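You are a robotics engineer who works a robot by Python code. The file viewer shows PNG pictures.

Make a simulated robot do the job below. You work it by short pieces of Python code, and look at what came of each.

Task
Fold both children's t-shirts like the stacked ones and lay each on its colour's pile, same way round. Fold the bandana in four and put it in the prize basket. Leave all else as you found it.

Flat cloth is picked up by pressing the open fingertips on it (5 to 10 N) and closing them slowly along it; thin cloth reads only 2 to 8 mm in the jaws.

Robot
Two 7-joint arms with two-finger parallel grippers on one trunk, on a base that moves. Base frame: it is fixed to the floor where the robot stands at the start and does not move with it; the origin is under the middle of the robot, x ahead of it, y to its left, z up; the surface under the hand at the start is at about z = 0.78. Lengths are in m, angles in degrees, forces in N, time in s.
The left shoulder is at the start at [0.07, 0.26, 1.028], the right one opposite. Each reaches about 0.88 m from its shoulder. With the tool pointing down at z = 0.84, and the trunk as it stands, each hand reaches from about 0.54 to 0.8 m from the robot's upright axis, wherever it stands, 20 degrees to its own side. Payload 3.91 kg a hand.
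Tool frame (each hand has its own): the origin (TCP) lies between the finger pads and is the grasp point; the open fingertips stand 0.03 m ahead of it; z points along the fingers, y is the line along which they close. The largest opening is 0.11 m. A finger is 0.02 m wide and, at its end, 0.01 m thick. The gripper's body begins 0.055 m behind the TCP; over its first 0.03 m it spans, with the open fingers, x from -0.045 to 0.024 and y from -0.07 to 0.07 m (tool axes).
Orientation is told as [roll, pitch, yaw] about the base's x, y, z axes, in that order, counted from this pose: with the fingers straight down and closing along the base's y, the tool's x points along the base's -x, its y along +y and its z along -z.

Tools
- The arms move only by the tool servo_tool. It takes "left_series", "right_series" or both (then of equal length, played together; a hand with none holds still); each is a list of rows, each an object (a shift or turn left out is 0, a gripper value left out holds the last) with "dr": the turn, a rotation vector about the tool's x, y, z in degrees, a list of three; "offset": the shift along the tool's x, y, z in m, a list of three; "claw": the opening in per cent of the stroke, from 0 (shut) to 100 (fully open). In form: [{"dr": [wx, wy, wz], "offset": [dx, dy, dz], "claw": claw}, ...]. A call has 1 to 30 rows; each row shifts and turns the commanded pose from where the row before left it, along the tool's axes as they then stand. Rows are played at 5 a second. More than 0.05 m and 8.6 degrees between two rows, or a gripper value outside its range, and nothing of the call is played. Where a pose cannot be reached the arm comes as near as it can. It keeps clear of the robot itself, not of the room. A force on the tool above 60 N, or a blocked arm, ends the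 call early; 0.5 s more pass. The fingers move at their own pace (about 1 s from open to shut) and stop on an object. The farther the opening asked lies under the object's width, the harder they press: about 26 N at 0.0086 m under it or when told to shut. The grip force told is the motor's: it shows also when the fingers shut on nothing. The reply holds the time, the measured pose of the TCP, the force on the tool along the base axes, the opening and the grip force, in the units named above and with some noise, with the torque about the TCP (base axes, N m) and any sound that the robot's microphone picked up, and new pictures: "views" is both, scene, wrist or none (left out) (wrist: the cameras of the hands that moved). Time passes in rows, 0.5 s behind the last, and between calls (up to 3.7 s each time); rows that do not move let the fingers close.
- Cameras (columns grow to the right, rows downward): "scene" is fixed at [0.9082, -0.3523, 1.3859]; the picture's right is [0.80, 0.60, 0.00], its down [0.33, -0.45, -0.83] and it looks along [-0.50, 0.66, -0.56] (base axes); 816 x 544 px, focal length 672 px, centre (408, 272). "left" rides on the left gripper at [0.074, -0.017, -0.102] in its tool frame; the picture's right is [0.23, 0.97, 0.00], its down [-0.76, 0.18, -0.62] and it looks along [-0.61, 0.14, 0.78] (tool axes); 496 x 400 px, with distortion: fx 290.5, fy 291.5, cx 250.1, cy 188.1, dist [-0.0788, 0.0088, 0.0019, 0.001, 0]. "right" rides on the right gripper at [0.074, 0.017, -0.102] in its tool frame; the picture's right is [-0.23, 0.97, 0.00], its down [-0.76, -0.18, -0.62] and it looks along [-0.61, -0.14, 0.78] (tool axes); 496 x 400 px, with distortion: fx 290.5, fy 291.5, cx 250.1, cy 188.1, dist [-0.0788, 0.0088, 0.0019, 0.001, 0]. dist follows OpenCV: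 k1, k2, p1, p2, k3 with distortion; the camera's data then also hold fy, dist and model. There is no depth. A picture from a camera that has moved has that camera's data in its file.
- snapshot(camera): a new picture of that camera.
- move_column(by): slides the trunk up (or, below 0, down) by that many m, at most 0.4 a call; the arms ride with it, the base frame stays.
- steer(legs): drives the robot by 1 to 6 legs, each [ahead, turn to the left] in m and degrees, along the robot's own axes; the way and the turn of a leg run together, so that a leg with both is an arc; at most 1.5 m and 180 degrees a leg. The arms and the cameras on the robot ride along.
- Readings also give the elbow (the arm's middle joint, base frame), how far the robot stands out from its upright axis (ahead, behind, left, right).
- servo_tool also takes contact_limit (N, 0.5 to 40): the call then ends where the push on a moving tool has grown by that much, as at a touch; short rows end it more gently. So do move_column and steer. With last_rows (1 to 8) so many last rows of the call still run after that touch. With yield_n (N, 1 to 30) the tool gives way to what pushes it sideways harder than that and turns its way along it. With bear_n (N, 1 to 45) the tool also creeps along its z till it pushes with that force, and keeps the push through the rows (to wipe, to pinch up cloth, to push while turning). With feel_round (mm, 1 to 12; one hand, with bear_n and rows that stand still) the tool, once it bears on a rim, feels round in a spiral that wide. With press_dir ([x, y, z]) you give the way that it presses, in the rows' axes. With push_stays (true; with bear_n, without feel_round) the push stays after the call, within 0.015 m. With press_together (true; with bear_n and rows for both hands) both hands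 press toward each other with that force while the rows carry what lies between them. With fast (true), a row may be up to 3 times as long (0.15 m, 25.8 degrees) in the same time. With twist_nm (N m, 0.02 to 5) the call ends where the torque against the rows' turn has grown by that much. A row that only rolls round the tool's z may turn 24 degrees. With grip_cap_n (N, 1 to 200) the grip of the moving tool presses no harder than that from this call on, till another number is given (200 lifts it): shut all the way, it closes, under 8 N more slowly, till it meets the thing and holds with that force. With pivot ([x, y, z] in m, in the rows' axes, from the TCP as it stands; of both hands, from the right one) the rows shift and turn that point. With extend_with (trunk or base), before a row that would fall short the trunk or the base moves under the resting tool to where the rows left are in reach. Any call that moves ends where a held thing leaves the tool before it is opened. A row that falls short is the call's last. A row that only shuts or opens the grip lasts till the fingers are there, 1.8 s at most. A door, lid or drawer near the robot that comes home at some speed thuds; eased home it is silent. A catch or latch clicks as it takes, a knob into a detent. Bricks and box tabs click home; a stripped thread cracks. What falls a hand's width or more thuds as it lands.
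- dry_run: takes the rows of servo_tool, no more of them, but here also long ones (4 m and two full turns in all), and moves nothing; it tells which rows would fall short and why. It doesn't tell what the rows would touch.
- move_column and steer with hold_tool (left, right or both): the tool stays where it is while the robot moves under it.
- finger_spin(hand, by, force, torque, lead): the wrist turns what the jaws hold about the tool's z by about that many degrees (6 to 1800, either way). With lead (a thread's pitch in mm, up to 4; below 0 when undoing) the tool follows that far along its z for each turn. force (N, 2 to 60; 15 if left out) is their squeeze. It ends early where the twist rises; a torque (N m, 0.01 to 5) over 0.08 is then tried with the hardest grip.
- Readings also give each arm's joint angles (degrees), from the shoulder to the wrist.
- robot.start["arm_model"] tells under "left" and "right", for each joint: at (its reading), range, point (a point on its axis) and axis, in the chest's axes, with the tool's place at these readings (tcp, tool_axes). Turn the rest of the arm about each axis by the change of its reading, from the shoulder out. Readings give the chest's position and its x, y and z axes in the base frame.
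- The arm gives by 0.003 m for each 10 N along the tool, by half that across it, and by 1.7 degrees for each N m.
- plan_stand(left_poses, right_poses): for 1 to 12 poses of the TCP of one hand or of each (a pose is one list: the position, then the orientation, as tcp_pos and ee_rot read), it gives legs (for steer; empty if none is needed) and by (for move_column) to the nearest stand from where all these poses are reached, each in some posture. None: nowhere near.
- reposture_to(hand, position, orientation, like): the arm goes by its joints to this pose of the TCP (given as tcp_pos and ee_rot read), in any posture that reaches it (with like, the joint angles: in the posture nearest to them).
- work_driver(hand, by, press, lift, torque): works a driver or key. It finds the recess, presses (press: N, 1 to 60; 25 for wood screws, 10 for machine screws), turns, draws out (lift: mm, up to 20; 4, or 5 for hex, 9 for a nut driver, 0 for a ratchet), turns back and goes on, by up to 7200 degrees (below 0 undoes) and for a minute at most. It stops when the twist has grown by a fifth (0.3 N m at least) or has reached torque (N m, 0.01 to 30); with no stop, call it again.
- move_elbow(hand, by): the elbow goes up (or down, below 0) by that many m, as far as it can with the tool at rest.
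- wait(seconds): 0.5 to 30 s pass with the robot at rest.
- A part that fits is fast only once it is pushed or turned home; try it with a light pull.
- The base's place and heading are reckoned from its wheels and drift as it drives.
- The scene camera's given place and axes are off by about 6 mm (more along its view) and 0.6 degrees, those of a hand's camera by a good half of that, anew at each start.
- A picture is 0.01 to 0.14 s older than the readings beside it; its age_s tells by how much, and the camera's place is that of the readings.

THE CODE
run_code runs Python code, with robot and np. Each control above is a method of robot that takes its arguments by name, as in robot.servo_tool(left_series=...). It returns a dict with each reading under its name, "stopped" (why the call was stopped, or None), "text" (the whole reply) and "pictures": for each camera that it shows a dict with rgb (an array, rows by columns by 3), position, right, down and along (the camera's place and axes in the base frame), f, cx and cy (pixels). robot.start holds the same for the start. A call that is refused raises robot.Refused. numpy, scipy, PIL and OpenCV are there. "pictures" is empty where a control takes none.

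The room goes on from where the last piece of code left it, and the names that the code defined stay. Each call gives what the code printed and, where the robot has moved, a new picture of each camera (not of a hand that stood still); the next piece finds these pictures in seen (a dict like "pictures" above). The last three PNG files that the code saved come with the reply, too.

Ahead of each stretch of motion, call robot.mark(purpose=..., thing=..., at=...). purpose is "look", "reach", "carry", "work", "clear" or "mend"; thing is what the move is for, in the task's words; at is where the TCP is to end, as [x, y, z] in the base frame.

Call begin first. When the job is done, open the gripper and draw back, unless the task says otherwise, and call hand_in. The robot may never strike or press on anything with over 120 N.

Request:
begin()

```text
The code runs in /workdir/runs/start0.
time: 0.0
left_tcp_pos: [0.4043, 0.4871, 1.0121]
left_ee_rot: [0.0, 0.1, 0.0]
left_wrist_force: [0.0, 0.0, 0.0]
left_moment: [0.0, 0.0, 0.0]
left_opening: 0.11
left_grip_force: 0.0
left_joint angles: [-10.6, 137.7, 11.8, 108.6, -68.3, 42.5, 127.0]
left_elbow: [0.152, 0.51, 1.302]
right_tcp_pos: [0.3159, 0.0181, 1.0396]
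right_ee_rot: [0.0, 0.0, 0.1]
right_wrist_force: [0.0, 0.0, 0.0]
right_moment: [0.0, 0.0, 0.0]
right_opening: 0.11
right_grip_force: 0.2
right_joint angles: [141.8, 1.6, -89.7, 113.3, -65.1, 47.0, -147.3]
right_elbow: [0.304, -0.24, 1.326]
trunk travel left (down, up): [-0.538, 0.402]
robot x, y, heading: [0.0003, 0.0004, 0.0]
stands out: [0.46, 0.28, 0.59, 0.32]
chest position: [0.0002, 0.0002, 1.0283]
chest axes: [[1.0, 0.0, -0.0001], [0.0, 1.0, -0.0002], [0.0001, 0.0002, 1.0]]
at 0 s; pictures: scene, right, left
```

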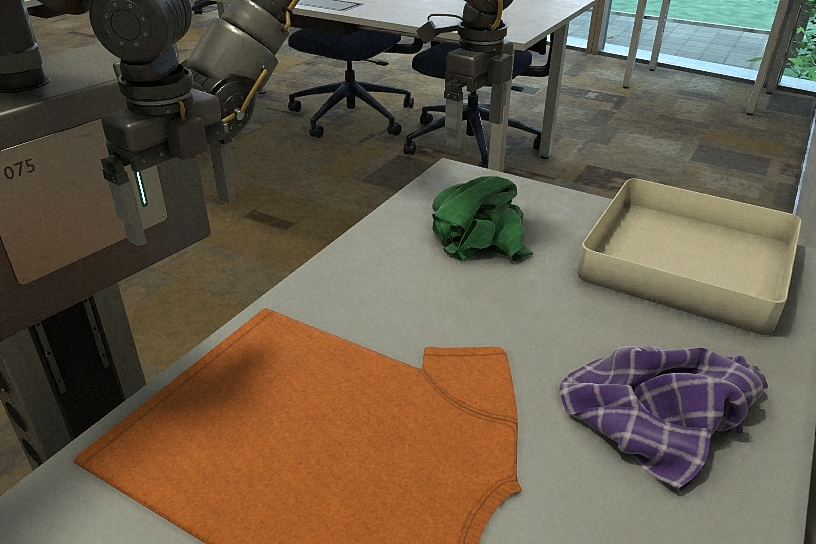

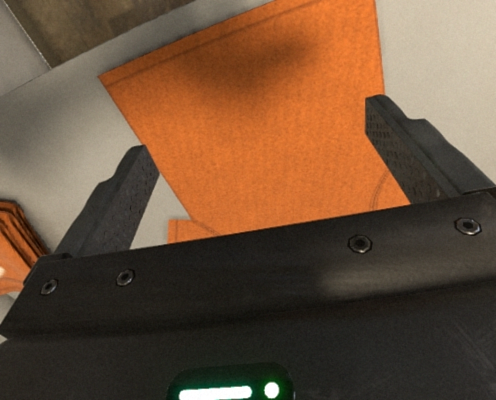

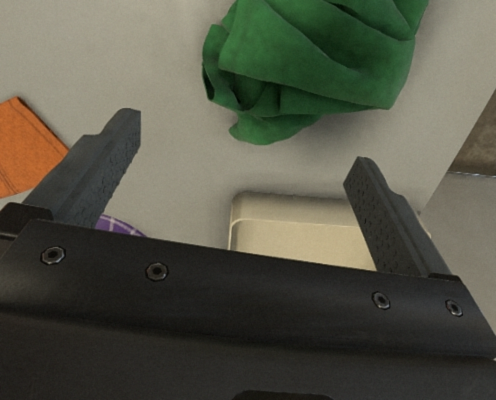

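```python
import numpy as np, cv2, json
from PIL import Image
print(robot.start.keys())
for k,v in robot.start.items():
    if k not in ('pictures',):
        print(k, v)
for k,p in robot.start['pictures'].items():
    print(k,{a:b for a,b in p.items() if a!='rgb'})
    Image.fromarray(p['rgb']).resize((p['rgb'].shape[1]*2,p['rgb'].shape[0]*2),Image.LANCZOS).save(f'{k}0.png')
print([m for m in dir(robot) if not m.startswith('_')])
```

```text
dict_keys(['stopped', 'text', 'time', 'left_tcp_pos', 'left_ee_rot', 'left_wrist_force', 'left_moment', 'left_opening', 'left_grip_force', 'left_joint angles', 'left_elbow', 'right_tcp_pos', 'right_ee_rot', 'right_wrist_force', 'right_moment', 'right_opening', 'right_grip_force', 'right_joint angles', 'right_elbow', 'trunk travel left (down, up)', 'robot x, y, heading', 'stands out', 'chest position', 'chest axes', 'pictures', 'arm_model'])
stopped None
text time: 0.0
left_tcp_pos: [0.4043, 0.4871, 1.0121]
left_ee_rot: [0.0, 0.1, 0.0]
left_wrist_force: [0.0, 0.0, 0.0]
left_moment: [0.0, 0.0, 0.0]
left_opening: 0.11
left_grip_force: 0.0
left_joint angles: [-10.6, 137.7, 11.8, 108.6, -68.3, 42.5, 127.0]
left_elbow: [0.152, 0.51, 1.302]
right_tcp_pos: [0.3159, 0.0181, 1.0396]
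right_ee_rot: [0.0, 0.0, 0.1]
right_wrist_force: [0.0, 0.0, 0.0]
right_moment: [0.0, 0.0, 0.0]
right_opening: 0.11
right_grip_force: 0.2
right_joint angles: [141.8, 1.6, -89.7, 113.3, -65.1, 47.0, -147.3]
right_elbow: [0.304, -0.24, 1.326]
trunk travel left (down, up): [-0.538, 0.402]
robot x, y, heading: [0.0003, 0.0004, 0.0]
stands out: [0.46, 0.28, 0.59, 0.32]
chest position: [0.0002, 0.0002, 1.0283]
chest axes: [[1.0, 0.0, -0.0001], [0.0, 1.0, -0.0002], [0.0001, 0.0002, 1.0]]
time 0.0
left_tcp_pos [0.4043, 0.4871, 1.0121]
left_ee_rot [0.0, 0.1, 0.0]
left_wrist_force [0.0, 0.0, 0.0]
left_moment [0.0, 0.0, 0.0]
left_opening 0.11
left_grip_force 0.0
left_joint angles [-10.6, 137.7, 11.8, 108.6, -68.3, 42.5, 127.0]
left_elbow [0.152, 0.51, 1.302]
right_tcp_pos [0.3159, 0.0181, 1.0396]
right_ee_rot [0.0, 0.0, 0.1]
right_wrist_force [0.0, 0.0, 0.0]
right_moment [0.0, 0.0, 0.0]
right_opening 0.11
right_grip_force 0.2
right_joint angles [141.8, 1.6, -89.7, 113.3, -65.1, 47.0, -147.3]
right_elbow [0.304, -0.24, 1.326]
trunk travel left (down, up) [-0.538, 0.402]
robot x, y, heading [0.0003, 0.0004, 0.0]
stands out [0.46, 0.28, 0.59, 0.32]
chest position [0.0002, 0.0002, 1.0283]
chest axes [[1.0, 0.0, -0.0001], [0.0, 1.0, -0.0002], [0.0001, 0.0002, 1.0]]
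arm_model {'left': {'at': [-10.61, 137.72, 11.84, 108.59, -68.28, 42.53, 126.96], 'range': [[-66.0, 170.0], [-23.0, 147.0], [-147.0, 147.0], [2.0, 144.0], [-84.0, 84.0], [-115.0, 115.0], [-172.0, 172.0]], 'point': [[0.0699, 0.1876, 0.0001], [0.0699, 0.2599, 0.0001], [0.0853, 0.3363, 0.0827], [0.152, 0.5097, 0.274], [0.3729, 0.4448, 0.2314], [0.4043, 0.4867, 0.1742], [0.4042, 0.4867, 0.1192]], 'axis': [[0.0, -1.0, -0.0002], [0.9829, 0.0, -0.1839], [-0.1361, -0.6726, -0.7274], [0.0806, 0.7243, -0.6848], [-0.4438, -0.5891, -0.6753], [-0.7993, 0.6009, 0.0012], [0.0015, 0.0001, 1.0]], 'slides': [False, False, False, False, False, False, False], 'tcp': [0.404, 0.4867, -0.0158], 'tool_axes': [[-1.0, -0.0005, 0.0015], [-0.0005, 1.0, -0.0001], [-0.0015, -0.0001, -1.0]]}, 'right': {'at': [141.82, 1.63, -89.68, 113.31, -65.08, 47.04, -147.26], 'range': [[-66.0, 170.0], [-23.0, 147.0], [-147.0, 147.0], [2.0, 144.0], [-84.0, 84.0], [-115.0, 115.0], [-172.0, 172.0]], 'point': [[0.0699, -0.188, 0.0], [0.0699, -0.2604, 0.0], [0.14, -0.2636, 0.0892], [0.3041, -0.2402, 0.2982], [0.2679, -0.0131, 0.2543], [0.3156, 0.0177, 0.2014], [0.3156, 0.0177, 0.1464]], 'axis': [[0.0, -1.0, -0.0002], [0.7861, 0.0001, -0.6181], [0.6178, -0.0287, 0.7858], [-0.7862, -0.0057, 0.6179], [0.5726, 0.3693, 0.7319], [-0.542, 0.8404, 0.0001], [0.0001, 0.0002, -1.0]], 'slides': [False, False, False, False, False, False, False], 'tcp': [0.3156, 0.0177, 0.0114], 'tool_axes': [[-1.0, -0.0014, -0.0001], [-0.0014, 1.0, 0.0002], [0.0001, 0.0002, -1.0]]}}
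scene {'position': array([ 0.9082, -0.3523,  1.3859]), 'right': array([0.8008, 0.5989, 0.    ]), 'down': array([ 0.334 , -0.4465, -0.8301]), 'along': array([-0.4972,  0.6648, -0.5576]), 'f': 671.9, 'cx': 408.0, 'cy': 272.0, 'age_s': 0.114}
right {'position': array([0.2424, 0.035 , 1.1417]), 'right': array([ 2.259e-01,  9.742e-01, -2.000e-04]), 'down': array([ 0.7616, -0.1765,  0.6235]), 'along': array([ 0.6073, -0.1409, -0.7818]), 'f': 290.5, 'cx': 250.1, 'cy': 188.1, 'fy': 291.5, 'dist': array([-0.0788,  0.0088,  0.0019,  0.001 ,  0.    ]), 'model': 'radial', 'age_s': 0.038}
left {'position': array([0.3307, 0.4698, 1.1143]), 'right': array([-0.2279,  0.9737,  0.    ]), 'down': array([0.7623, 0.1784, 0.622 ]), 'along': array([ 0.6057,  0.1418, -0.7829]), 'f': 290.5, 'cx': 250.1, 'cy': 188.1, 'fy': 291.5, 'dist': array([-0.0788,  0.0088,  0.0019,  0.001 ,  0.    ]), 'model': 'radial', 'age_s': 0.02}
['Refused', 'start']
at 0 s; pictures: scene0.png, right0.png, left0.png
```

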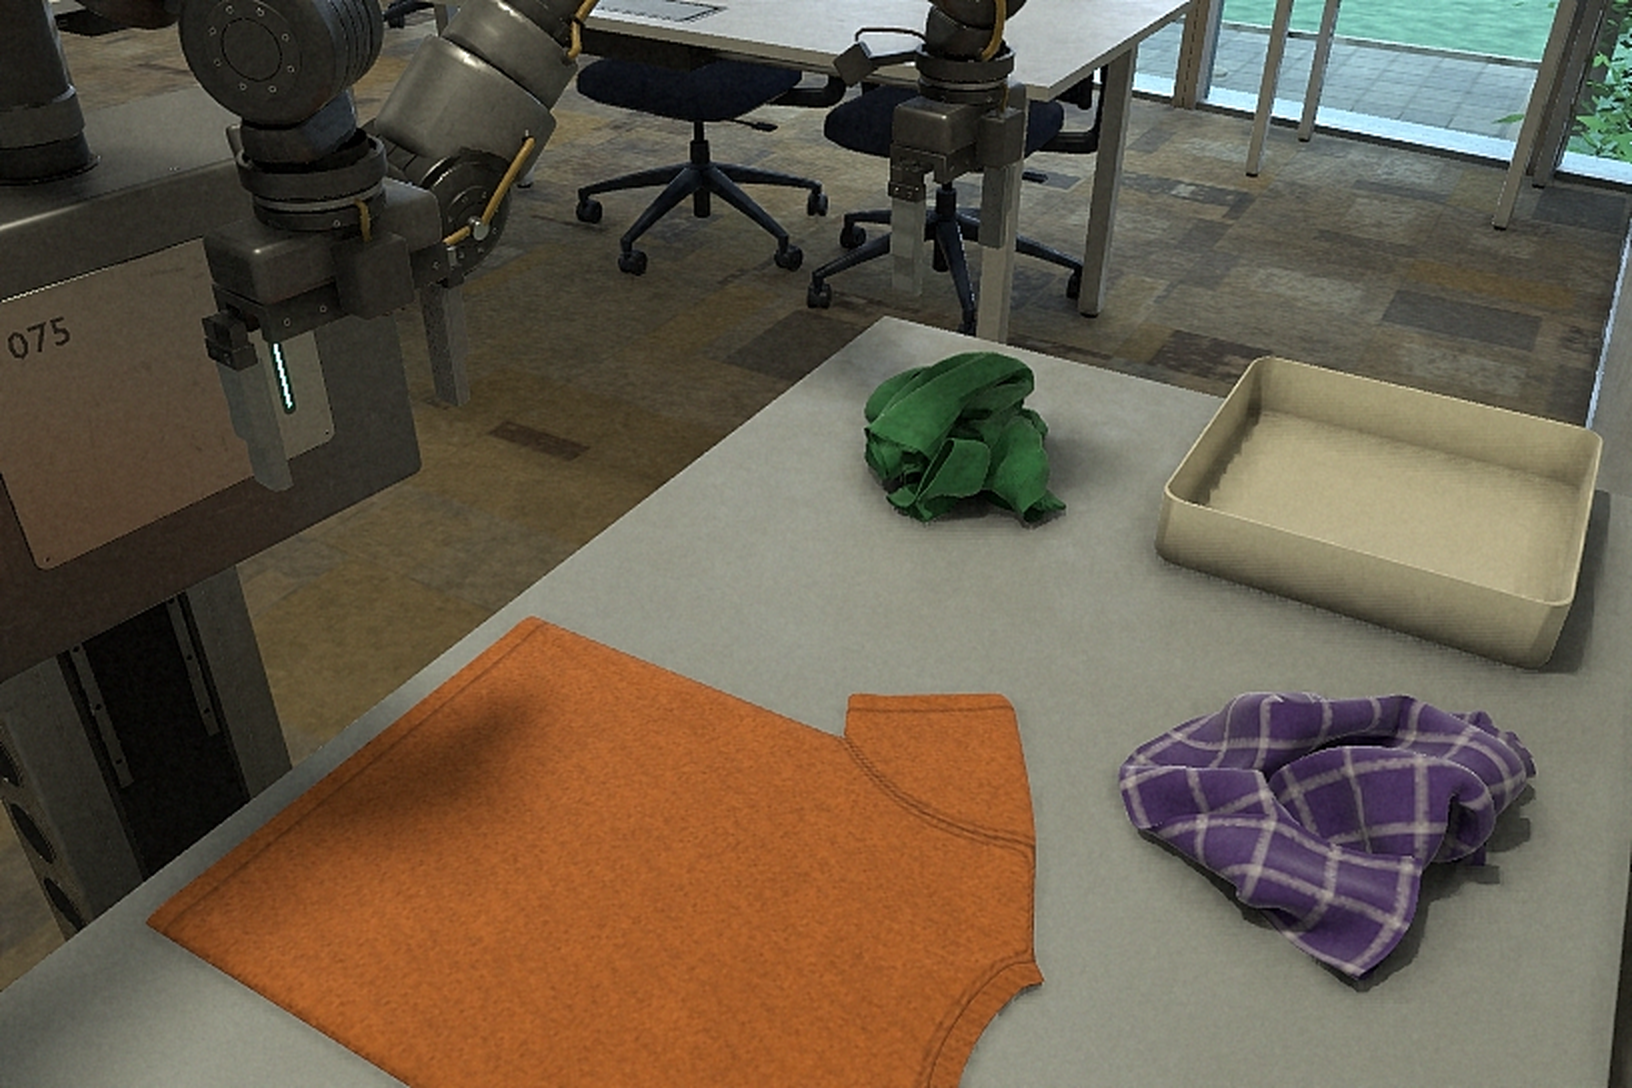

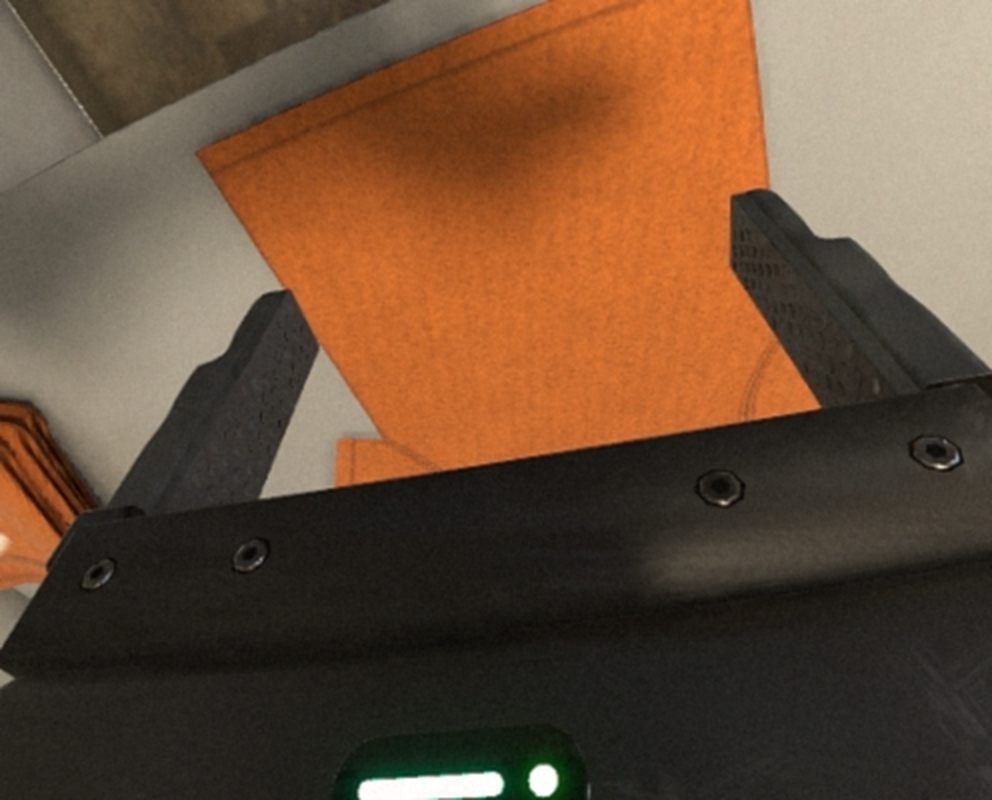

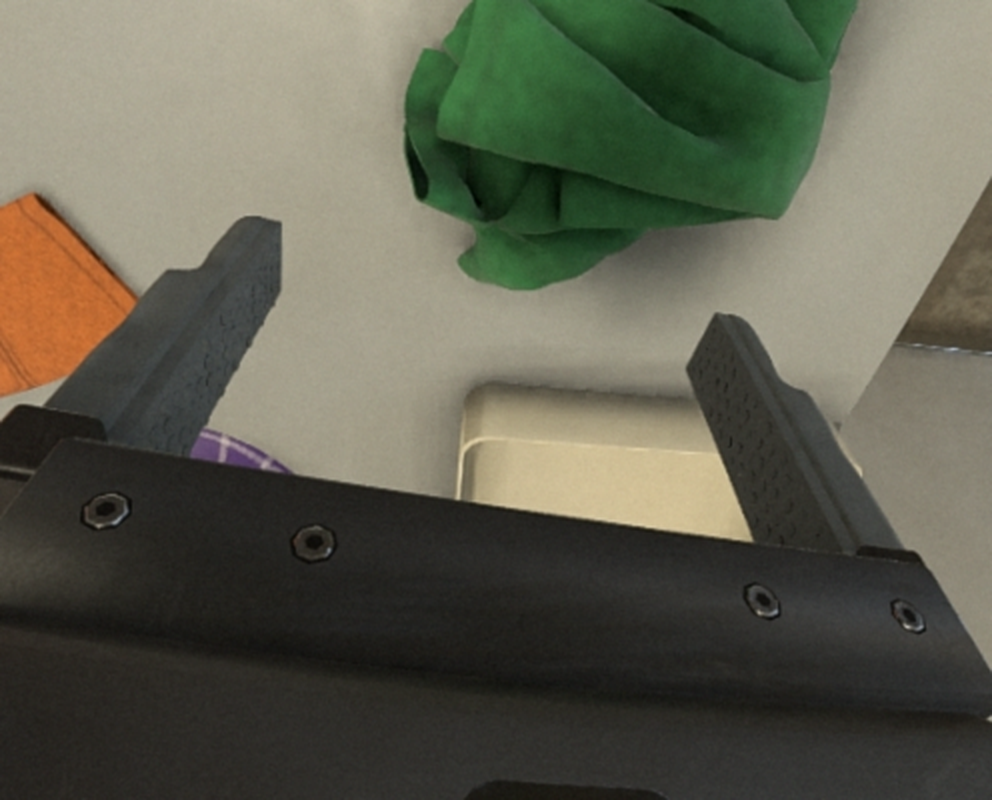

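```python
from scipy.spatial.transform import Rotation as Rot
from PIL import ImageDraw
ZT=0.78
def cam_K(p):
    return np.array([[p['f'],0,p['cx']],[0,p.get('fy',p['f']),p['cy']],[0,0,1.]]), np.array(p.get('dist',np.zeros(5)),float)
def ray(p,u,v):
    K,d=cam_K(p)
    n=cv2.undistortPoints(np.array([[[u,v]]],float),K,d)[0,0]
    r=n[0]*p['right']+n[1]*p['down']+p['along']
    return r/np.linalg.norm(r)
def hit(p,u,v,z=None):
    z=ZT if z is None else z
    r=ray(p,u,v); t=(z-p['position'][2])/r[2]
    return p['position']+t*r
def proj(p,P):
    P=np.asarray(P,float); d=P-p['position']
    X=d@p['right'];Y=d@p['down'];Z=d@p['along']
    x=X/Z;y=Y/Z
    K,k=cam_K(p); r2=x*x+y*y
    f=1+k[0]*r2+k[1]*r2*r2+k[4]*r2**3
    xd=x*f+2*k[2]*x*y+k[3]*(r2+2*x*x); yd=y*f+k[2]*(r2+2*y*y)+2*k[3]*x*y
    u=K[0,0]*xd+K[0,2]; v=K[1,1]*yd+K[1,2]
    bad=(Z<=0.01)|(r2>2.5)
    return np.stack([np.where(bad,-1e4,u),np.where(bad,-1e4,v)],-1)
def tri(obs):
    A=np.zeros((3,3));b=np.zeros(3)
    for p,u,v in obs:
        r=ray(p,u,v);M=np.eye(3)-np.outer(r,r);A+=M;b+=M@p['position']
    X=np.linalg.solve(A,b)
    return X,[float(np.linalg.norm(np.cross(X-p['position'],ray(p,u,v)))) for p,u,v in obs]
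def ortho(p,xr=(0.15,1.0),yr=(-0.85,0.85),z=None,s=1000,grid=0.1,name=None,marks=()):
    z=ZT if z is None else z
    H=int((xr[1]-xr[0])*s);W=int((yr[1]-yr[0])*s)
    xs=xr[1]-(np.arange(H)+.5)/s; ys=yr[1]-(np.arange(W)+.5)/s
    X,Y=np.meshgrid(xs,ys,indexing='ij')
    uv=proj(p,np.stack([X,Y,np.full_like(X,z)],-1)).astype(np.float32)
    im=cv2.remap(p['rgb'],uv[...,0],uv[...,1],cv2.INTER_CUBIC)
    if grid:
        ov=im.copy()
        for x in np.arange(np.ceil(xr[0]/grid-1e-6)*grid,xr[1],grid):
            r=int((xr[1]-x)*s);cv2.line(ov,(0,r),(W,r),(0,255,255),1)
        for y in np.arange(np.ceil(yr[0]/grid-1e-6)*grid,yr[1],grid):
            c=int((yr[1]-y)*s);cv2.line(ov,(c,0),(c,H),(0,255,255),1)
        im=cv2.addWeighted(im,0.7,ov,0.3,0)
        for x in np.arange(np.ceil(xr[0]/grid-1e-6)*grid,xr[1],grid):
            r=int((xr[1]-x)*s);cv2.putText(im,f'{x:.2f}',(2,r-2),0,0.45,(255,255,0),1)
        for y in np.arange(np.ceil(yr[0]/grid-1e-6)*grid,yr[1],grid):
            c=int((yr[1]-y)*s);cv2.putText(im,f'{y:.2f}',(c+2,12),0,0.45,(255,255,0),1)
    for m in marks:
        cv2.circle(im,(int((yr[1]-m[1])*s),int((xr[1]-m[0])*s)),4,(255,0,255),1)
    if name: Image.fromarray(im).save(name)
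    return im
P0=robot.start['pictures']
ortho(P0['scene'],name='o_scene.png')
ortho(P0['right'],name='o_right.png')
ortho(P0['left'],name='o_left.png')
S=P0['scene']
for n,(u,v) in dict(hemR=(74,461),hemL=(266,308),pitL=(422,368),slvLa=(424,347),slvLb=(504,347),shL=(517,423),neckL=(521,491),tabcorner=(442,158),tabfar=(806,543),tabfar2=(815,300),tabnear=(0,497)).items():
    print(n,hit(S,u,v).round(3))
print(tri([(S,74,461),(P0['right'],98.5,77)]))
print(tri([(S,424,347),(P0['left'],17,96.5)]))
```

```text
hemR [ 0.294 -0.167  0.78 ]
hemL [0.256 0.165 0.78 ]
pitL [0.52  0.197 0.78 ]
slvLa [0.497 0.234 0.78 ]
slvLb [0.586 0.3   0.78 ]
shL [0.67  0.186 0.78 ]
neckL [0.723 0.101 0.78 ]
tabcorner [0.162 0.768 0.78 ]
tabfar [0.984 0.218 0.78 ]
tabfar2 [0.91 0.68 0.78]
tabnear [ 0.276 -0.242  0.78 ]
(array([ 0.30479517, -0.1701385 ,  0.78988784]), [0.00034238262850510285, 0.00034238262850515386])
(array([0.50640845, 0.22382215, 0.7914355 ]), [0.0015183173408052908, 0.0015183173408053411])
at 0 s; pictures: o_scene.png, o_right.png, o_left.png
```

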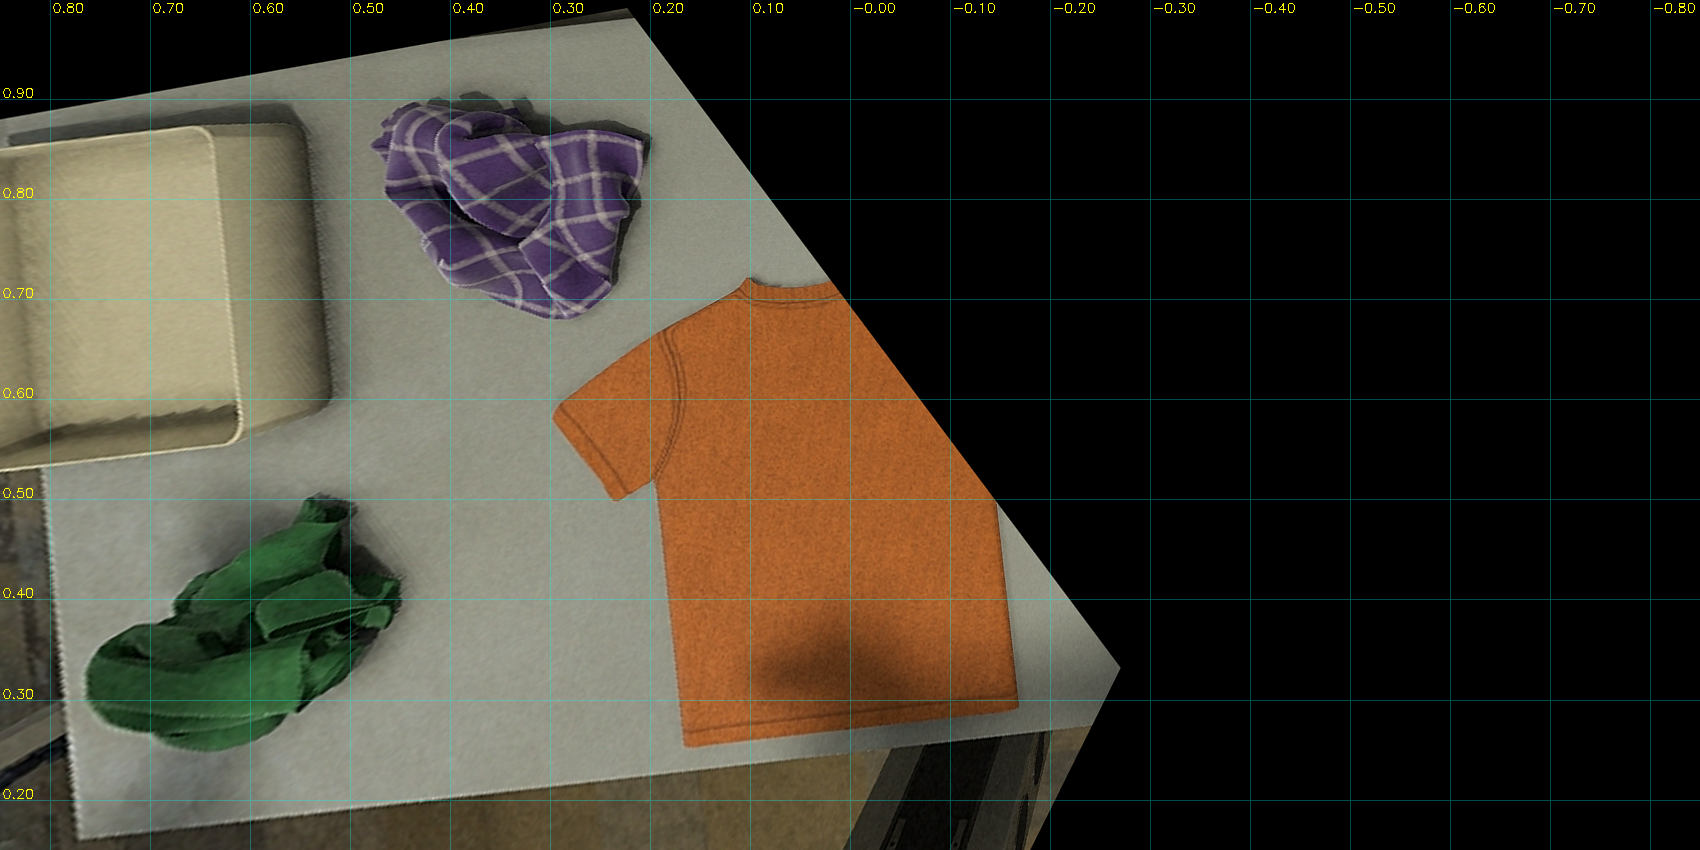

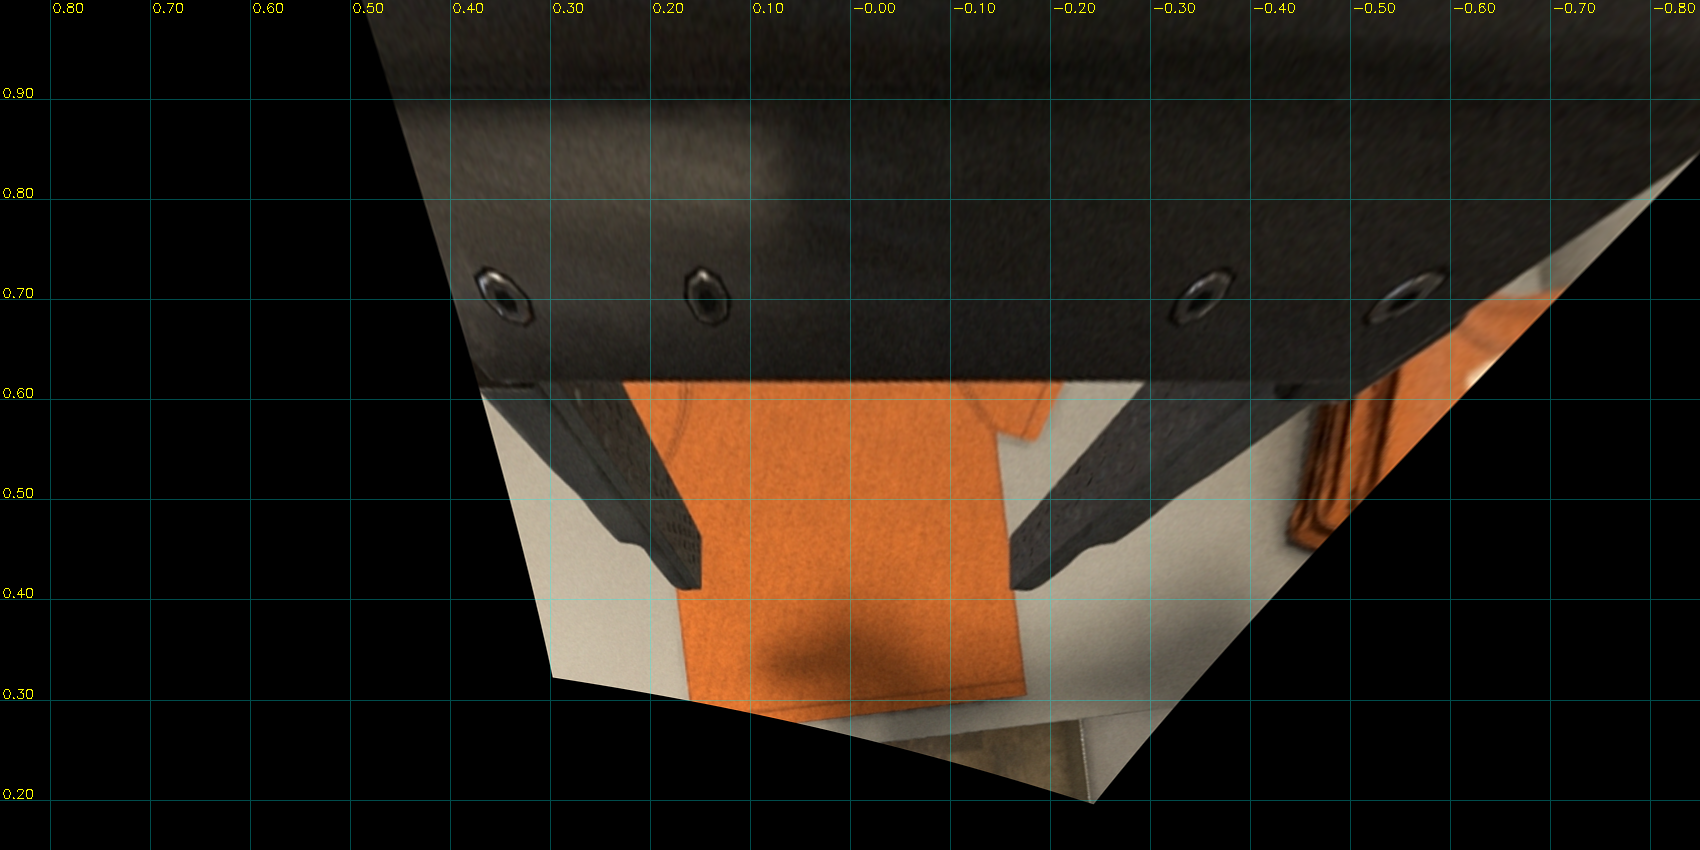

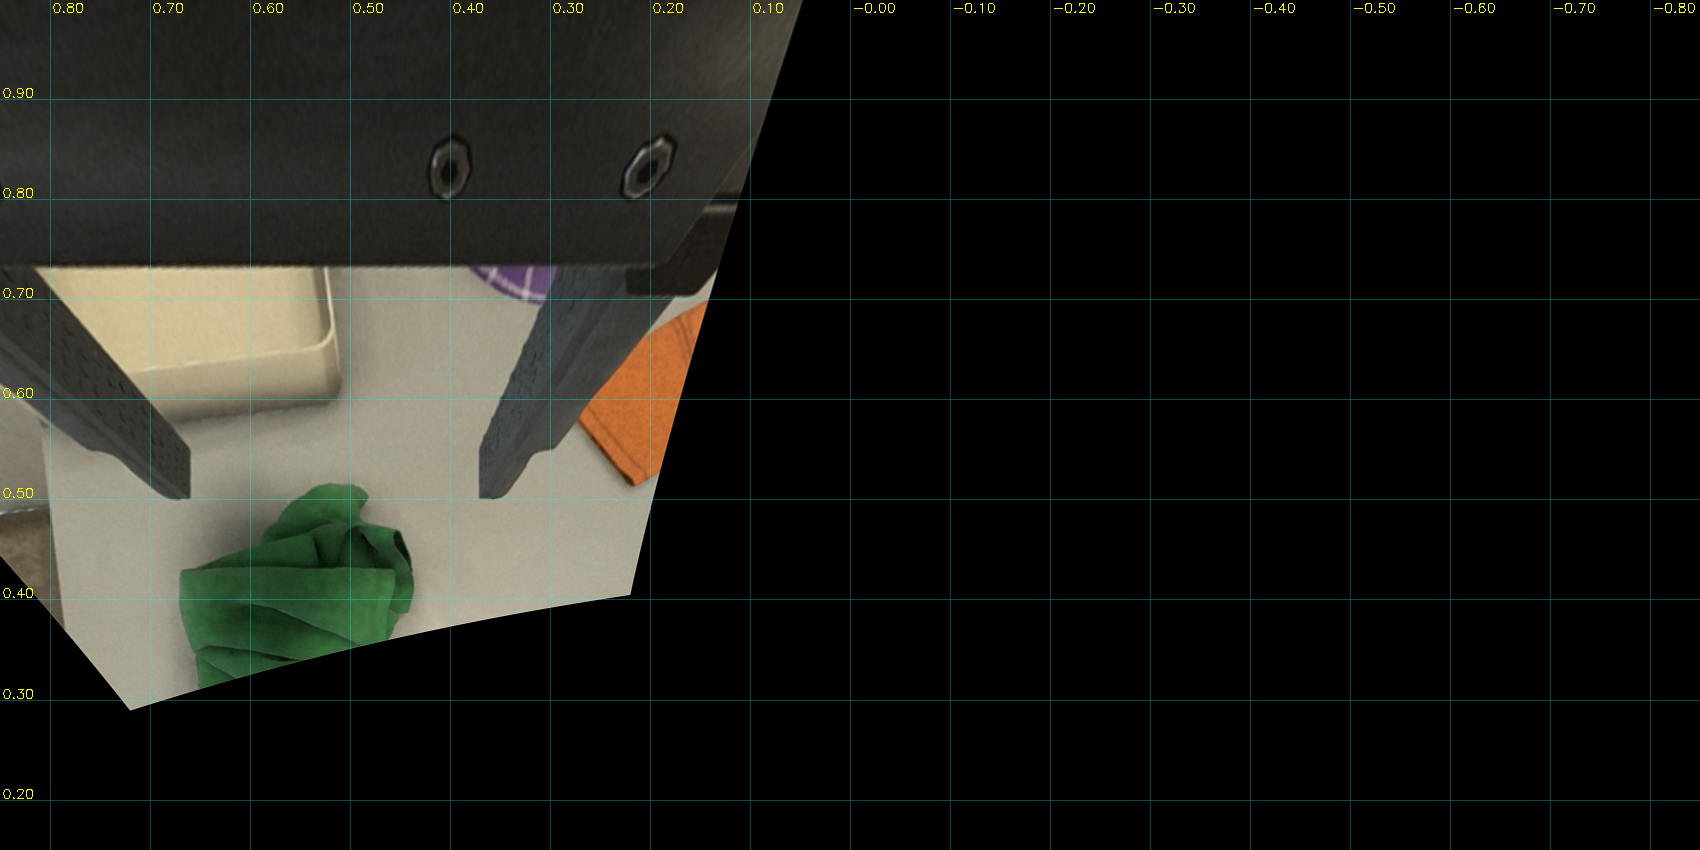

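```python
R0=np.array([[-1,0,0],[0,1,0],[0,0,-1.]])
def RM(rpy): return Rot.from_euler('xyz',rpy,degrees=True).as_matrix()@R0
def RPY(R): return Rot.from_matrix(R@R0.T).as_euler('xyz',degrees=True)
ST=dict(robot.start)
def upd(r):
    for k,v in r.items():
        if k not in('pictures',): ST[k]=v
    return r
def pose(h): return np.array(ST[h+'_tcp_pos'],float),RM(ST[h+'_ee_rot'])
def rows_from(p,R,poses,claws=None):
    rows=[]
    for i,(q,Q) in enumerate(poses):
        row={'offset':[float(x) for x in R.T@(q-p)],'dr':[float(x) for x in Rot.from_matrix(R.T@Q).as_rotvec(degrees=True)]}
        if claws is not None and claws[i] is not None: row['claw']=float(np.clip(claws[i],0,100))
        rows.append(row);p,R=q,Q
    return rows
def dry(left=None,right=None):
    kw={}
    for h,l in(('left',left),('right',right)):
        if l is not None: kw[h+'_series']=rows_from(*pose(h),[(np.array(a,float),RM(b)) for a,b in l])
    return robot.dry_run(**kw)
r=dry(right=[([0.42,-0.52,1.2],[0,0,0])]);print(r)
r=dry(right=[([0.32,-0.15,0.81],[0,0,0])]);print(r['text'])
r=dry(left=[([0.29,0.15,0.81],[0,0,0])]);print(r['text'])
r=dry(left=[([0.68,0.18,0.81],[0,0,0])]);print(r['text'])
```

```text
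{'stopped': None, 'text': 'right hand would fall short: row 1 (row 1: joint 1, 7 at its end (1 is at the shoulder); short by 0.364 m and 0.0 degrees; another posture of the arm reaches the last pose; with extend_with the robot looks for a place from which the rows are in reach)', 'right hand would fall short': 'row 1 (row 1: joint 1, 7 at its end (1 is at the shoulder); short by 0.364 m and 0.0 degrees; another posture of the arm reaches the last pose; with extend_with the robot looks for a place from which the rows are in reach)', 'pictures': {}}
right hand would fall short: row 1 (row 1: joint 3, 4 at its end (1 is at the shoulder); short by 0.022 m and 1.0 degrees; the last pose is in reach with the trunk moved by 0.05 m; with extend_with the robot looks for a place from which the rows are in reach)
left hand would fall short: row 1 (row 1: joint 2, 7 at its end (1 is at the shoulder); short by 0.213 m and 0.0 degrees; the last pose is in reach with the trunk moved by 0.15 m; with extend_with the robot looks for a place from which the rows are in reach)
left hand would fall short: row 1 (row 1: joint 2, 5 at its end (1 is at the shoulder); short by 0.183 m and 0.0 degrees; another posture of the arm reaches the last pose; with extend_with the robot looks for a place from which the rows are in reach)
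at 0 s; pictures: scene
```

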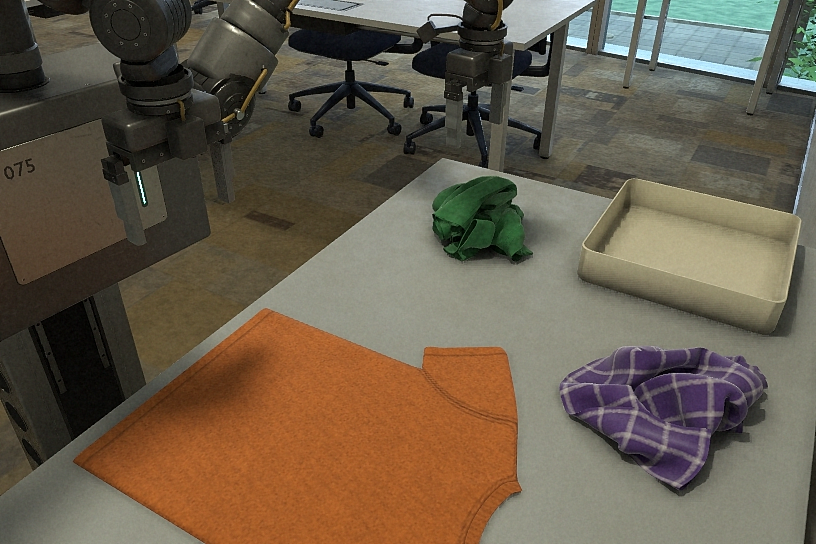

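```python
AM=robot.start['arm_model']
class Arm:
    def __init__(s,h):
        m=AM[h];s.h=h
        s.at=np.radians(m['at']);s.rng=np.radians(m['range']);s.pt=np.array(m['point']);s.ax=np.array(m['axis']);s.ax/=np.linalg.norm(s.ax,axis=1)[:,None]
        s.tcp=np.array(m['tcp']);A=np.array(m['tool_axes']).T
        u,_,vt=np.linalg.svd(A);s.R=u@vt
        s.K=[np.array([[0,-a[2],a[1]],[a[2],0,-a[0]],[-a[1],a[0],0]]) for a in s.ax];s.K2=[k@k for k in s.K]
    def fk(s,q,full=False):
        R=np.eye(3);t=np.zeros(3);P=[];A=[]
        for i in range(7):
            P.append(R@s.pt[i]+t);A.append(R@s.ax[i])
            d=q[i]-s.at[i];Ri=np.eye(3)+np.sin(d)*s.K[i]+(1-np.cos(d))*s.K2[i]
            t=R@(s.pt[i]-Ri@s.pt[i])+t;R=R@Ri
        p=R@s.tcp+t;Q=R@s.R
        if full: return p,Q,np.array(P),np.array(A)
        return p,Q
    def ik(s,p,Q,q0,it=60,margin=3,center=0.0):
        q=np.array(q0,float);lo=s.rng[:,0]+np.radians(margin);hi=s.rng[:,1]-np.radians(margin)
        mid=s.rng.mean(1);half=(s.rng[:,1]-s.rng[:,0])/2
        for k in range(it):
            pp,QQ,P,A=s.fk(q,True)
            e=np.r_[p-pp,0.3*cv2.Rodrigues(Q@QQ.T)[0].ravel()]
            if np.linalg.norm(e)<3e-4 and (center==0 or k>it//2): break
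            J=np.vstack([np.cross(A,pp-P).T,0.3*A.T])
            free=np.ones(7,bool)
            for _ in range(3):
                Jf=J*free;Ji=Jf.T@np.linalg.inv(Jf@Jf.T+1e-4*np.eye(6))
                dq=Ji@e
                if center and k<it-8:
                    g=-center*((q-mid)/half)**3/half*free;dq+=g-Ji@(Jf@g)
                bad=((q<=lo+1e-6)&(dq<0))|((q>=hi-1e-6)&(dq>0))
                if not (bad&free).any():break
                free&=~bad
            m=np.abs(dq).max()
            if m>0.35:dq*=0.35/m
            q=np.clip(q+dq,lo,hi)
        pp,QQ=s.fk(q)
        return q,np.linalg.norm(p-pp),np.degrees(np.linalg.norm(cv2.Rodrigues(Q@QQ.T)[0]))
ARM={h:Arm(h) for h in('left','right')}
for h in ARM:
    a=ARM[h];p,Q,P,A=a.fk(np.zeros(7),True);print(h,p.round(3));print(Q.round(2));print(P.round(3));print(A.round(2))
```

```text
left [ 0.07   0.26  -0.878]
[[-1.  0.  0.]
 [ 0.  1.  0.]
 [-0.  0. -1.]]
[[ 0.07   0.188  0.   ]
 [ 0.07   0.26   0.   ]
 [ 0.07   0.26  -0.113]
 [ 0.101  0.26  -0.378]
 [ 0.07   0.26  -0.61 ]
 [ 0.07   0.26  -0.688]
 [ 0.07   0.26  -0.743]]
[[ 0. -1. -0.]
 [ 1. -0.  0.]
 [-0. -0.  1.]
 [-0. -1. -0.]
 [ 1. -0.  0.]
 [-0. -1. -0.]
 [-0. -0.  1.]]
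right [ 0.07  -0.26  -0.878]
[[-1.  0.  0.]
 [ 0.  1.  0.]
 [-0.  0. -1.]]
[[ 0.07  -0.188  0.   ]
 [ 0.07  -0.26  -0.   ]
 [ 0.07  -0.26  -0.114]
 [ 0.101 -0.26  -0.378]
 [ 0.07  -0.26  -0.611]
 [ 0.07  -0.26  -0.688]
 [ 0.07  -0.26  -0.743]]
[[ 0. -1. -0.]
 [-1. -0. -0.]
 [ 0.  0. -1.]
 [ 0. -1. -0.]
 [-1.  0. -0.]
 [-0. -1. -0.]
 [ 0.  0. -1.]]
at 0 s; pictures: none, as the robot has not moved
```

```python
import time
t0=time.time()
a=ARM['left']
seeds=[np.radians(s) for s in ([30,50,-30,70,-40,-50,0],[0,80,-10,100,-60,-20,60],[60,20,0,30,0,-90,0],[-10,110,10,108,-68,30,100])]
def margin(a,q): return np.degrees(np.minimum(q-a.rng[:,0],a.rng[:,1]-q)).min()
for dz in (0.15,0.25,0.35):
  for z in (0.81,1.1):
    print('trunk',dz,'z',z)
    for x in np.arange(0.8,0.19,-0.075):
        line=f'{x:.2f} '
        for y in np.arange(0.7,-0.31,-0.1):
            p=np.array([x,y,z-1.028-dz]);best=None
            for sd in seeds[:2]:
                q,e,ea=a.ik(p,RM([0,0,0]),sd,it=40,center=0.15)
                if e<0.002 and ea<1: best=q;break
            line+='  .  ' if best is None else f'{np.degrees(best[6]):4.0f} '
        print(line)
print(time.time()-t0)
```

```text
trunk 0.15 z 0.81
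0.80   .    .    .    .    .    .    .    .    .    .    .  
0.73   .    .    .   -12   19   26   .    .    .    .    .  
0.65   .    .    32   45   25   36   51   59   .    .    .  
0.58  -41   38  102  121  137  149  154   27   .    .    .  
0.50   24   92  114  133  150  163  169  169  167   .    .  
0.43   73   98  120  142  161   .    .    .    .    .    .  
0.35   78  102  125  149   .    .    .    .    .    .    .  
0.28   78  107  126  155   .    .    .    .    .    .    .  
0.20   94  105  121   .    .    .    .    .    .    .    .  
trunk 0.15 z 1.1
0.80   .    .    .    .    .    .    .    .    .    .    .  
0.73   .    .    .    16   42  -39   32   .    .    .    .  
0.65   .    -7   .   107  124  134  142   .    .    .    .  
0.58  -13   .   107  126  141  152  159  159   .    .    .  
0.50   .    .   118  137  154  168   .    .    .    .    .  
0.43   .    .    .   147  167   .    .    .    .    .    .  
0.35   90  110  131  155   .    .    .    .    .    .    .  
0.28   86  109  132   .    .    .    .    .    .    .    .  
0.20   84  103   .    .    .    .    .    .    .    .    .  
trunk 0.25 z 0.81
0.80   .    .    .    .    .    .    .    .    .    .    .  
0.73   .    .    .    .    .    .    .    .    .    .    .  
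0.65   .    .   -11   32   44   52   53   .    .    .    .  
0.58   .     7   47   29   32   41   53   65   .    .    .  
0.50  -12   43    6    3    9   22   35   50   .    .    .  
0.43   34   85  108  128  148  164   24   47   41   .    .  
0.35   64   91  112  134  157   .    .    .    48   .    .  
0.28   71   94  113  137  -11   .    .    .    57   .    .  
0.20   66   86  110  134   .    21   51   .    .    .    .  
trunk 0.25 z 1.1
0.80   .    .    .    .    .    .    .    .    .    .    .  
0.73   .    .    .    22   45   51   11   .    .    .    .  
0.65   .     3  -96  114  128  138  142  156   .    .    .  
0.58   -4   89  111  130  145  156  163  164   .    .    .  
0.50   73  100  121  141  158  169   .    .    .    .    .  
0.43   .    .   128  150   .    .    .    .    .    .    .  
0.35   94  113  135  159   .    .    .    .    .    .    .  
0.28   92  111  135   .    .    .    .    .    .    .    .  
0.20   90  107   .    .    .    .    .    .    .    .    .  
trunk 0.35 z 0.81
0.80   .    .    .    .    .    .    .    .    .    .    .  
0.73   .    .    .    .    .    .    .    .    .    .    .  
0.65   .    .    .    .    .    .    .    .    .    .    .  
0.58   .    .    10   37   46   52   58   47   .    .    .  
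0.50   .    12   44   52   47   52   63   73   .    .    .  
0.43  -23   43   70   20   29   44   60   75   85   .    .  
0.35   28   60   88    6   20   39   59   73   86   .    .  
0.28   46   69   90  110   14   41   65   83   98   .    .  
0.20   54   69   84  105  130   50   77   94  101   .    .  
trunk 0.35 z 1.1
0.80   .    .    .    .    .    .    .    .    .    .    .  
0.73   .    .    .    17   37   44   37   .    .    .    .  
0.65   .    -4   42  111  126  136  140   17   .    .    .  
0.58  -10   86  110  128  143  155  161  162   .    .    .  
0.50   71   98  120  139  156  169   .    .    .    .    .  
0.43   80  104  127  148  168   .    .    .    .    .    .  
0.35   84  111  131  157   .    .    .    .    .    .    .  
0.28   93  109  133   .    .    .    .    .    .    .    .  
0.20   93  107   .    .    .    .    .    .    .    .    .  
7.335968255996704
at 0 s; pictures: none, as the robot has not moved
```

```python
def famA(h): return np.radians([30,35,-10,70,-25,-60,20]) if h=='left' else np.radians([30,35,-10,70,-25,-60,-20])
def solve(h,p,rpy,dz,seed=None,base=(0,0,0),center=0.1,R=None):
    c,s_=np.cos(np.radians(base[2])),np.sin(np.radians(base[2]));B=np.array([[c,-s_,0],[s_,c,0],[0,0,1]])
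    pl=B.T@(np.array(p,float)-np.array([base[0],base[1],1.028+dz]))
    Q=B.T@(RM(rpy) if R is None else R)
    q,e,ea=ARM[h].ik(pl,Q,famA(h) if seed is None else seed,it=60,center=center)
    return q,e,ea
for dz in (0.2,0.25,0.3):
  for p,rpy in (([0.5,-0.5,1.1],[0,0,0]),([0.5,-0.5,1.1],[0,-15,0]),([0.55,-0.45,1.15],[0,0,-20]),([0.55,-0.45,1.15],[0,-10,-20]),([0.45,-0.45,1.1],[0,-20,-20])):
    q,e,ea=solve('right',p,rpy,dz);print(dz,p,rpy,np.degrees(q).round(0),round(e,3),round(ea,1))
print(RM([0,-20,0]))
```

```text
0.2 [0.5, -0.5, 1.1] [0, 0, 0] [  28.   14.   22.  104.    4. -112.  -31.] 0.165 23.2
0.2 [0.5, -0.5, 1.1] [0, -15, 0] [  30.    2.   37.  114.  -14. -112.  -28.] 0.15 15.6
0.2 [0.55, -0.45, 1.15] [0, 0, -20] [  42.   21.    7.   91.   17. -112.  -11.] 0.163 24.9
0.2 [0.55, -0.45, 1.15] [0, -10, -20] [  35.   19.    9.  103.   16. -112.   -9.] 0.149 20.3
0.2 [0.45, -0.45, 1.1] [0, -20, -20] [  17.   13.   19.  130.   11. -112.   -9.] 0.117 18.5
0.25 [0.5, -0.5, 1.1] [0, 0, 0] [  24.   13.   22.  105.    5. -112.  -32.] 0.147 19.5
0.25 [0.5, -0.5, 1.1] [0, -15, 0] [  27.    1.   38.  113.  -13. -112.  -29.] 0.124 12.4
0.25 [0.55, -0.45, 1.15] [0, 0, -20] [  47.   20.    6.   81.   19. -112.  -13.] 0.144 19.4
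0.25 [0.55, -0.45, 1.15] [0, -10, -20] [  36.   19.    8.  100.   18. -112.  -10.] 0.116 17.9
0.25 [0.45, -0.45, 1.1] [0, -20, -20] [  13.   12.   18.  129.   13. -112.   -9.] 0.094 14.5
0.3 [0.5, -0.5, 1.1] [0, 0, 0] [  21.   13.   22.  103.    6. -112.  -32.] 0.123 15.8
0.3 [0.5, -0.5, 1.1] [0, -15, 0] [  26.    2.   39.  111.  -12. -112.  -30.] 0.093 9.4
0.3 [0.55, -0.45, 1.15] [0, 0, -20] [  30.    9.   22.   99.  -10. -112.    3.] 0.135 18.4
0.3 [0.55, -0.45, 1.15] [0, -10, -20] [  34.   12.   17.  101.    2. -112.   -3.] 0.094 14.4
0.3 [0.45, -0.45, 1.1] [0, -20, -20] [  11.   12.   18.  128.   15. -112.  -10.] 0.069 10.7
[[-0.93969262  0.          0.34202014]
 [ 0.          1.          0.        ]
 [-0.34202014  0.         -0.93969262]]
at 0 s; pictures: none, as the robot has not moved
```

```python
import copy
af=copy.deepcopy(ARM['left']);af.rng[6]=np.radians([-3000,3000])
def swivel(a,q):
    p,Q,P,A=a.fk(q,True);sh,el,wr=P[1],P[3],P[5];n=(wr-sh)/np.linalg.norm(wr-sh)
    d=np.array([0,0,-1.]);d-=n*(d@n);d/=np.linalg.norm(d);o=np.cross(n,d)*(1 if a.h=='left' else -1)
    e=el-sh;return np.degrees(np.arctan2(e@o,e@d))
sB=[np.radians(s) for s in([142,2,-90,113,-65,47,147],[110,30,-110,90,-50,60,147],[-10,137,12,108,-68,42,127])]
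sA=[np.radians(s) for s in([30,35,-10,70,-25,-60,20],[20,60,-10,90,-60,-70,20])]
t0=time.time()
for fam,seeds,zs in (('B',sB,(0.0,-0.2,-0.3,-0.4)),('A',sA,(-0.3,-0.4,-0.5))):
  for z in zs:
    print(fam,'tcp z rel shoulder',z,' (margin/j7) y=0.6..-0.2')
    for x in np.arange(0.72,0.24,-0.07):
        line=f'{x:.2f} '
        for y in np.arange(0.6,-0.21,-0.1):
            best=None
            for sd in seeds:
                q,e,ea=af.ik(np.array([x,y,z]),RM([0,0,0]),sd,it=40,center=0.2)
                sw=swivel(af,q)
                if e<0.002 and ea<1 and ((fam=='B')==(abs(sw)>90)):
                    m=margin(af,q)
                    if best is None or m>best[0]: best=(m,q,sw)
            line+='     .    ' if best is None else f'{best[0]:3.0f}/{np.degrees(best[1][6]):4.0f}  '
        print(line)
print(time.time()-t0)
```

```text
B tcp z rel shoulder 0.0  (margin/j7) y=0.6..-0.2
0.72      .         .         .         .         .         .         .         .         .    
0.65      .         .         .         .         .         .         .         .         .    
0.58      .         .      3/ 117    5/ 136   11/ 148   13/ 157    8/ 168       .         .    
0.51      .      3/ 110    3/ 129   12/ 147   16/ 161   19/ 171   17/ 176       .         .    
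0.44   3/ 104    3/ 123    5/ 138    9/ 157   15/ 173   19/ 184   22/ 189    7/ 190       .    
0.37   6/ 105    6/ 125    7/ 147    7/ 168   14/ 187   20/ 198   23/ 203   11/ 203       .    
0.30   6/ 104    7/ 125    9/ 151    3/ 179    3/ 204   11/ 215   24/ 219   12/ 217       .    
B tcp z rel shoulder -0.2  (margin/j7) y=0.6..-0.2
0.72      .         .         .         .         .         .         .         .         .    
0.65      .      3/ 100   12/ 120   16/ 134   17/ 145   16/ 152    3/ 163       .         .    
0.58   5/  92   10/ 115   14/ 132   18/ 147   20/ 159   21/ 166   15/ 170       .         .    
0.51  13/ 116   11/ 131   13/ 141   17/ 157   20/ 171   22/ 180   20/ 184    4/ 183       .    
0.44  20/ 116   18/ 133   12/ 151   15/ 168   19/ 183   22/ 193   22/ 198    7/ 197       .    
0.37  25/ 116   21/ 135   10/ 156    4/ 178    4/ 198   12/ 208   20/ 212    6/ 211       .    
0.30  26/ 114   10/ 135       .         .         .         .     13/ 227    4/ 224       .    
B tcp z rel shoulder -0.3  (margin/j7) y=0.6..-0.2
0.72      .         .         .         .         .         .         .         .         .    
0.65      .      8/ 106   18/ 119   19/ 133   20/ 143   19/ 150    3/ 161       .         .    
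0.58  16/  93   17/ 115   20/ 132   22/ 146   22/ 157   22/ 164   15/ 167       .         .    
0.51  15/ 101   17/ 121   18/ 139   20/ 155   22/ 168   22/ 177   19/ 181    3/ 180       .    
0.44  17/ 118   15/ 133   15/ 146   19/ 165   21/ 180   23/ 190   20/ 195    5/ 194       .    
0.37  32/ 115   24/ 133   14/ 153    8/ 176    8/ 194   15/ 205   18/ 209    4/ 207       .    
0.30  31/ 112   14/ 132       .         .         .      3/ 222   12/ 224    3/ 217       .    
B tcp z rel shoulder -0.4  (margin/j7) y=0.6..-0.2
0.72      .         .         .         .         .         .         .         .         .    
0.65      .      3/ 111   22/ 116   23/ 128   23/ 137   17/ 145       .         .         .    
0.58  16/  96   23/ 109   24/ 128   25/ 141   24/ 151   23/ 158   12/ 159       .         .    
0.51  25/ 100   25/ 118   25/ 134   24/ 150   24/ 162   23/ 170   18/ 174    3/ 160       .    
0.44  25/ 104   23/ 121   23/ 140   23/ 158   23/ 173   23/ 183   19/ 187    4/ 185       .    
0.37  24/ 105   24/ 124   23/ 145   18/ 167   19/ 185   22/ 197   17/ 201    3/ 199       .    
0.30  23/ 103   23/ 124   12/ 148    6/ 176    7/ 200   14/ 213   12/ 216    3/ 208       .    
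A tcp z rel shoulder -0.3  (margin/j7) y=0.6..-0.2
0.72      .         .     19/  16   13/  29   12/  30   12/  32       .         .         .    
0.65  21/ -11    4/  12       .         .         .         .      3/  19       .         .    
0.58   3/  35       .         .         .         .         .         .         .         .    
0.51      .         .         .         .         .         .         .         .         .    
0.44      .         .         .         .         .         .         .         .         .    
0.37      .         .         .         .         .         .         .         .         .    
0.30      .         .         .         .         .         .         .         .         .    
A tcp z rel shoulder -0.4  (margin/j7) y=0.6..-0.2
0.72      .         .         .     21/  10   20/  17       .         .         .         .    
0.65      .     27/  18   14/  25    9/  22   10/  28   12/  41    5/  43       .         .    
0.58  25/  17    6/   6       .         .         .      3/  16    6/  28       .         .    
0.51   4/ -10       .         .         .         .         .         .         .         .    
0.44      .         .         .         .         .         .         .         .         .    
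0.37      .         .         .         .         .         .         .         .         .    
0.30      .         .         .         .         .         .         .         .         .    
A tcp z rel shoulder -0.5  (margin/j7) y=0.6..-0.2
0.72      .         .         .         .         .         .         .         .         .    
0.65      .         .     28/  15   31/  38   25/  47   15/  41       .         .         .    
0.58  19/ -24   31/  19   23/  33   18/  32   18/  42   15/  56    9/  62       .         .    
0.51  28/  15   16/  11   11/   9   10/  15   10/  25   13/  36    9/  47       .         .    
0.44  16/   0    9/  -6    7/  -2    7/   5    7/  16    9/  25   12/  29    4/  43       .    
0.37  10/ -19    6/ -19    5/ -12    6/  -3    6/  12    7/  25    8/  39    8/  45       .    
0.30   7/ -32    5/ -31    6/ -22    7/  -7    7/  19    6/  34    7/  47   10/  56       .    
7.866846084594727
at 0 s; pictures: none, as the robot has not moved
```

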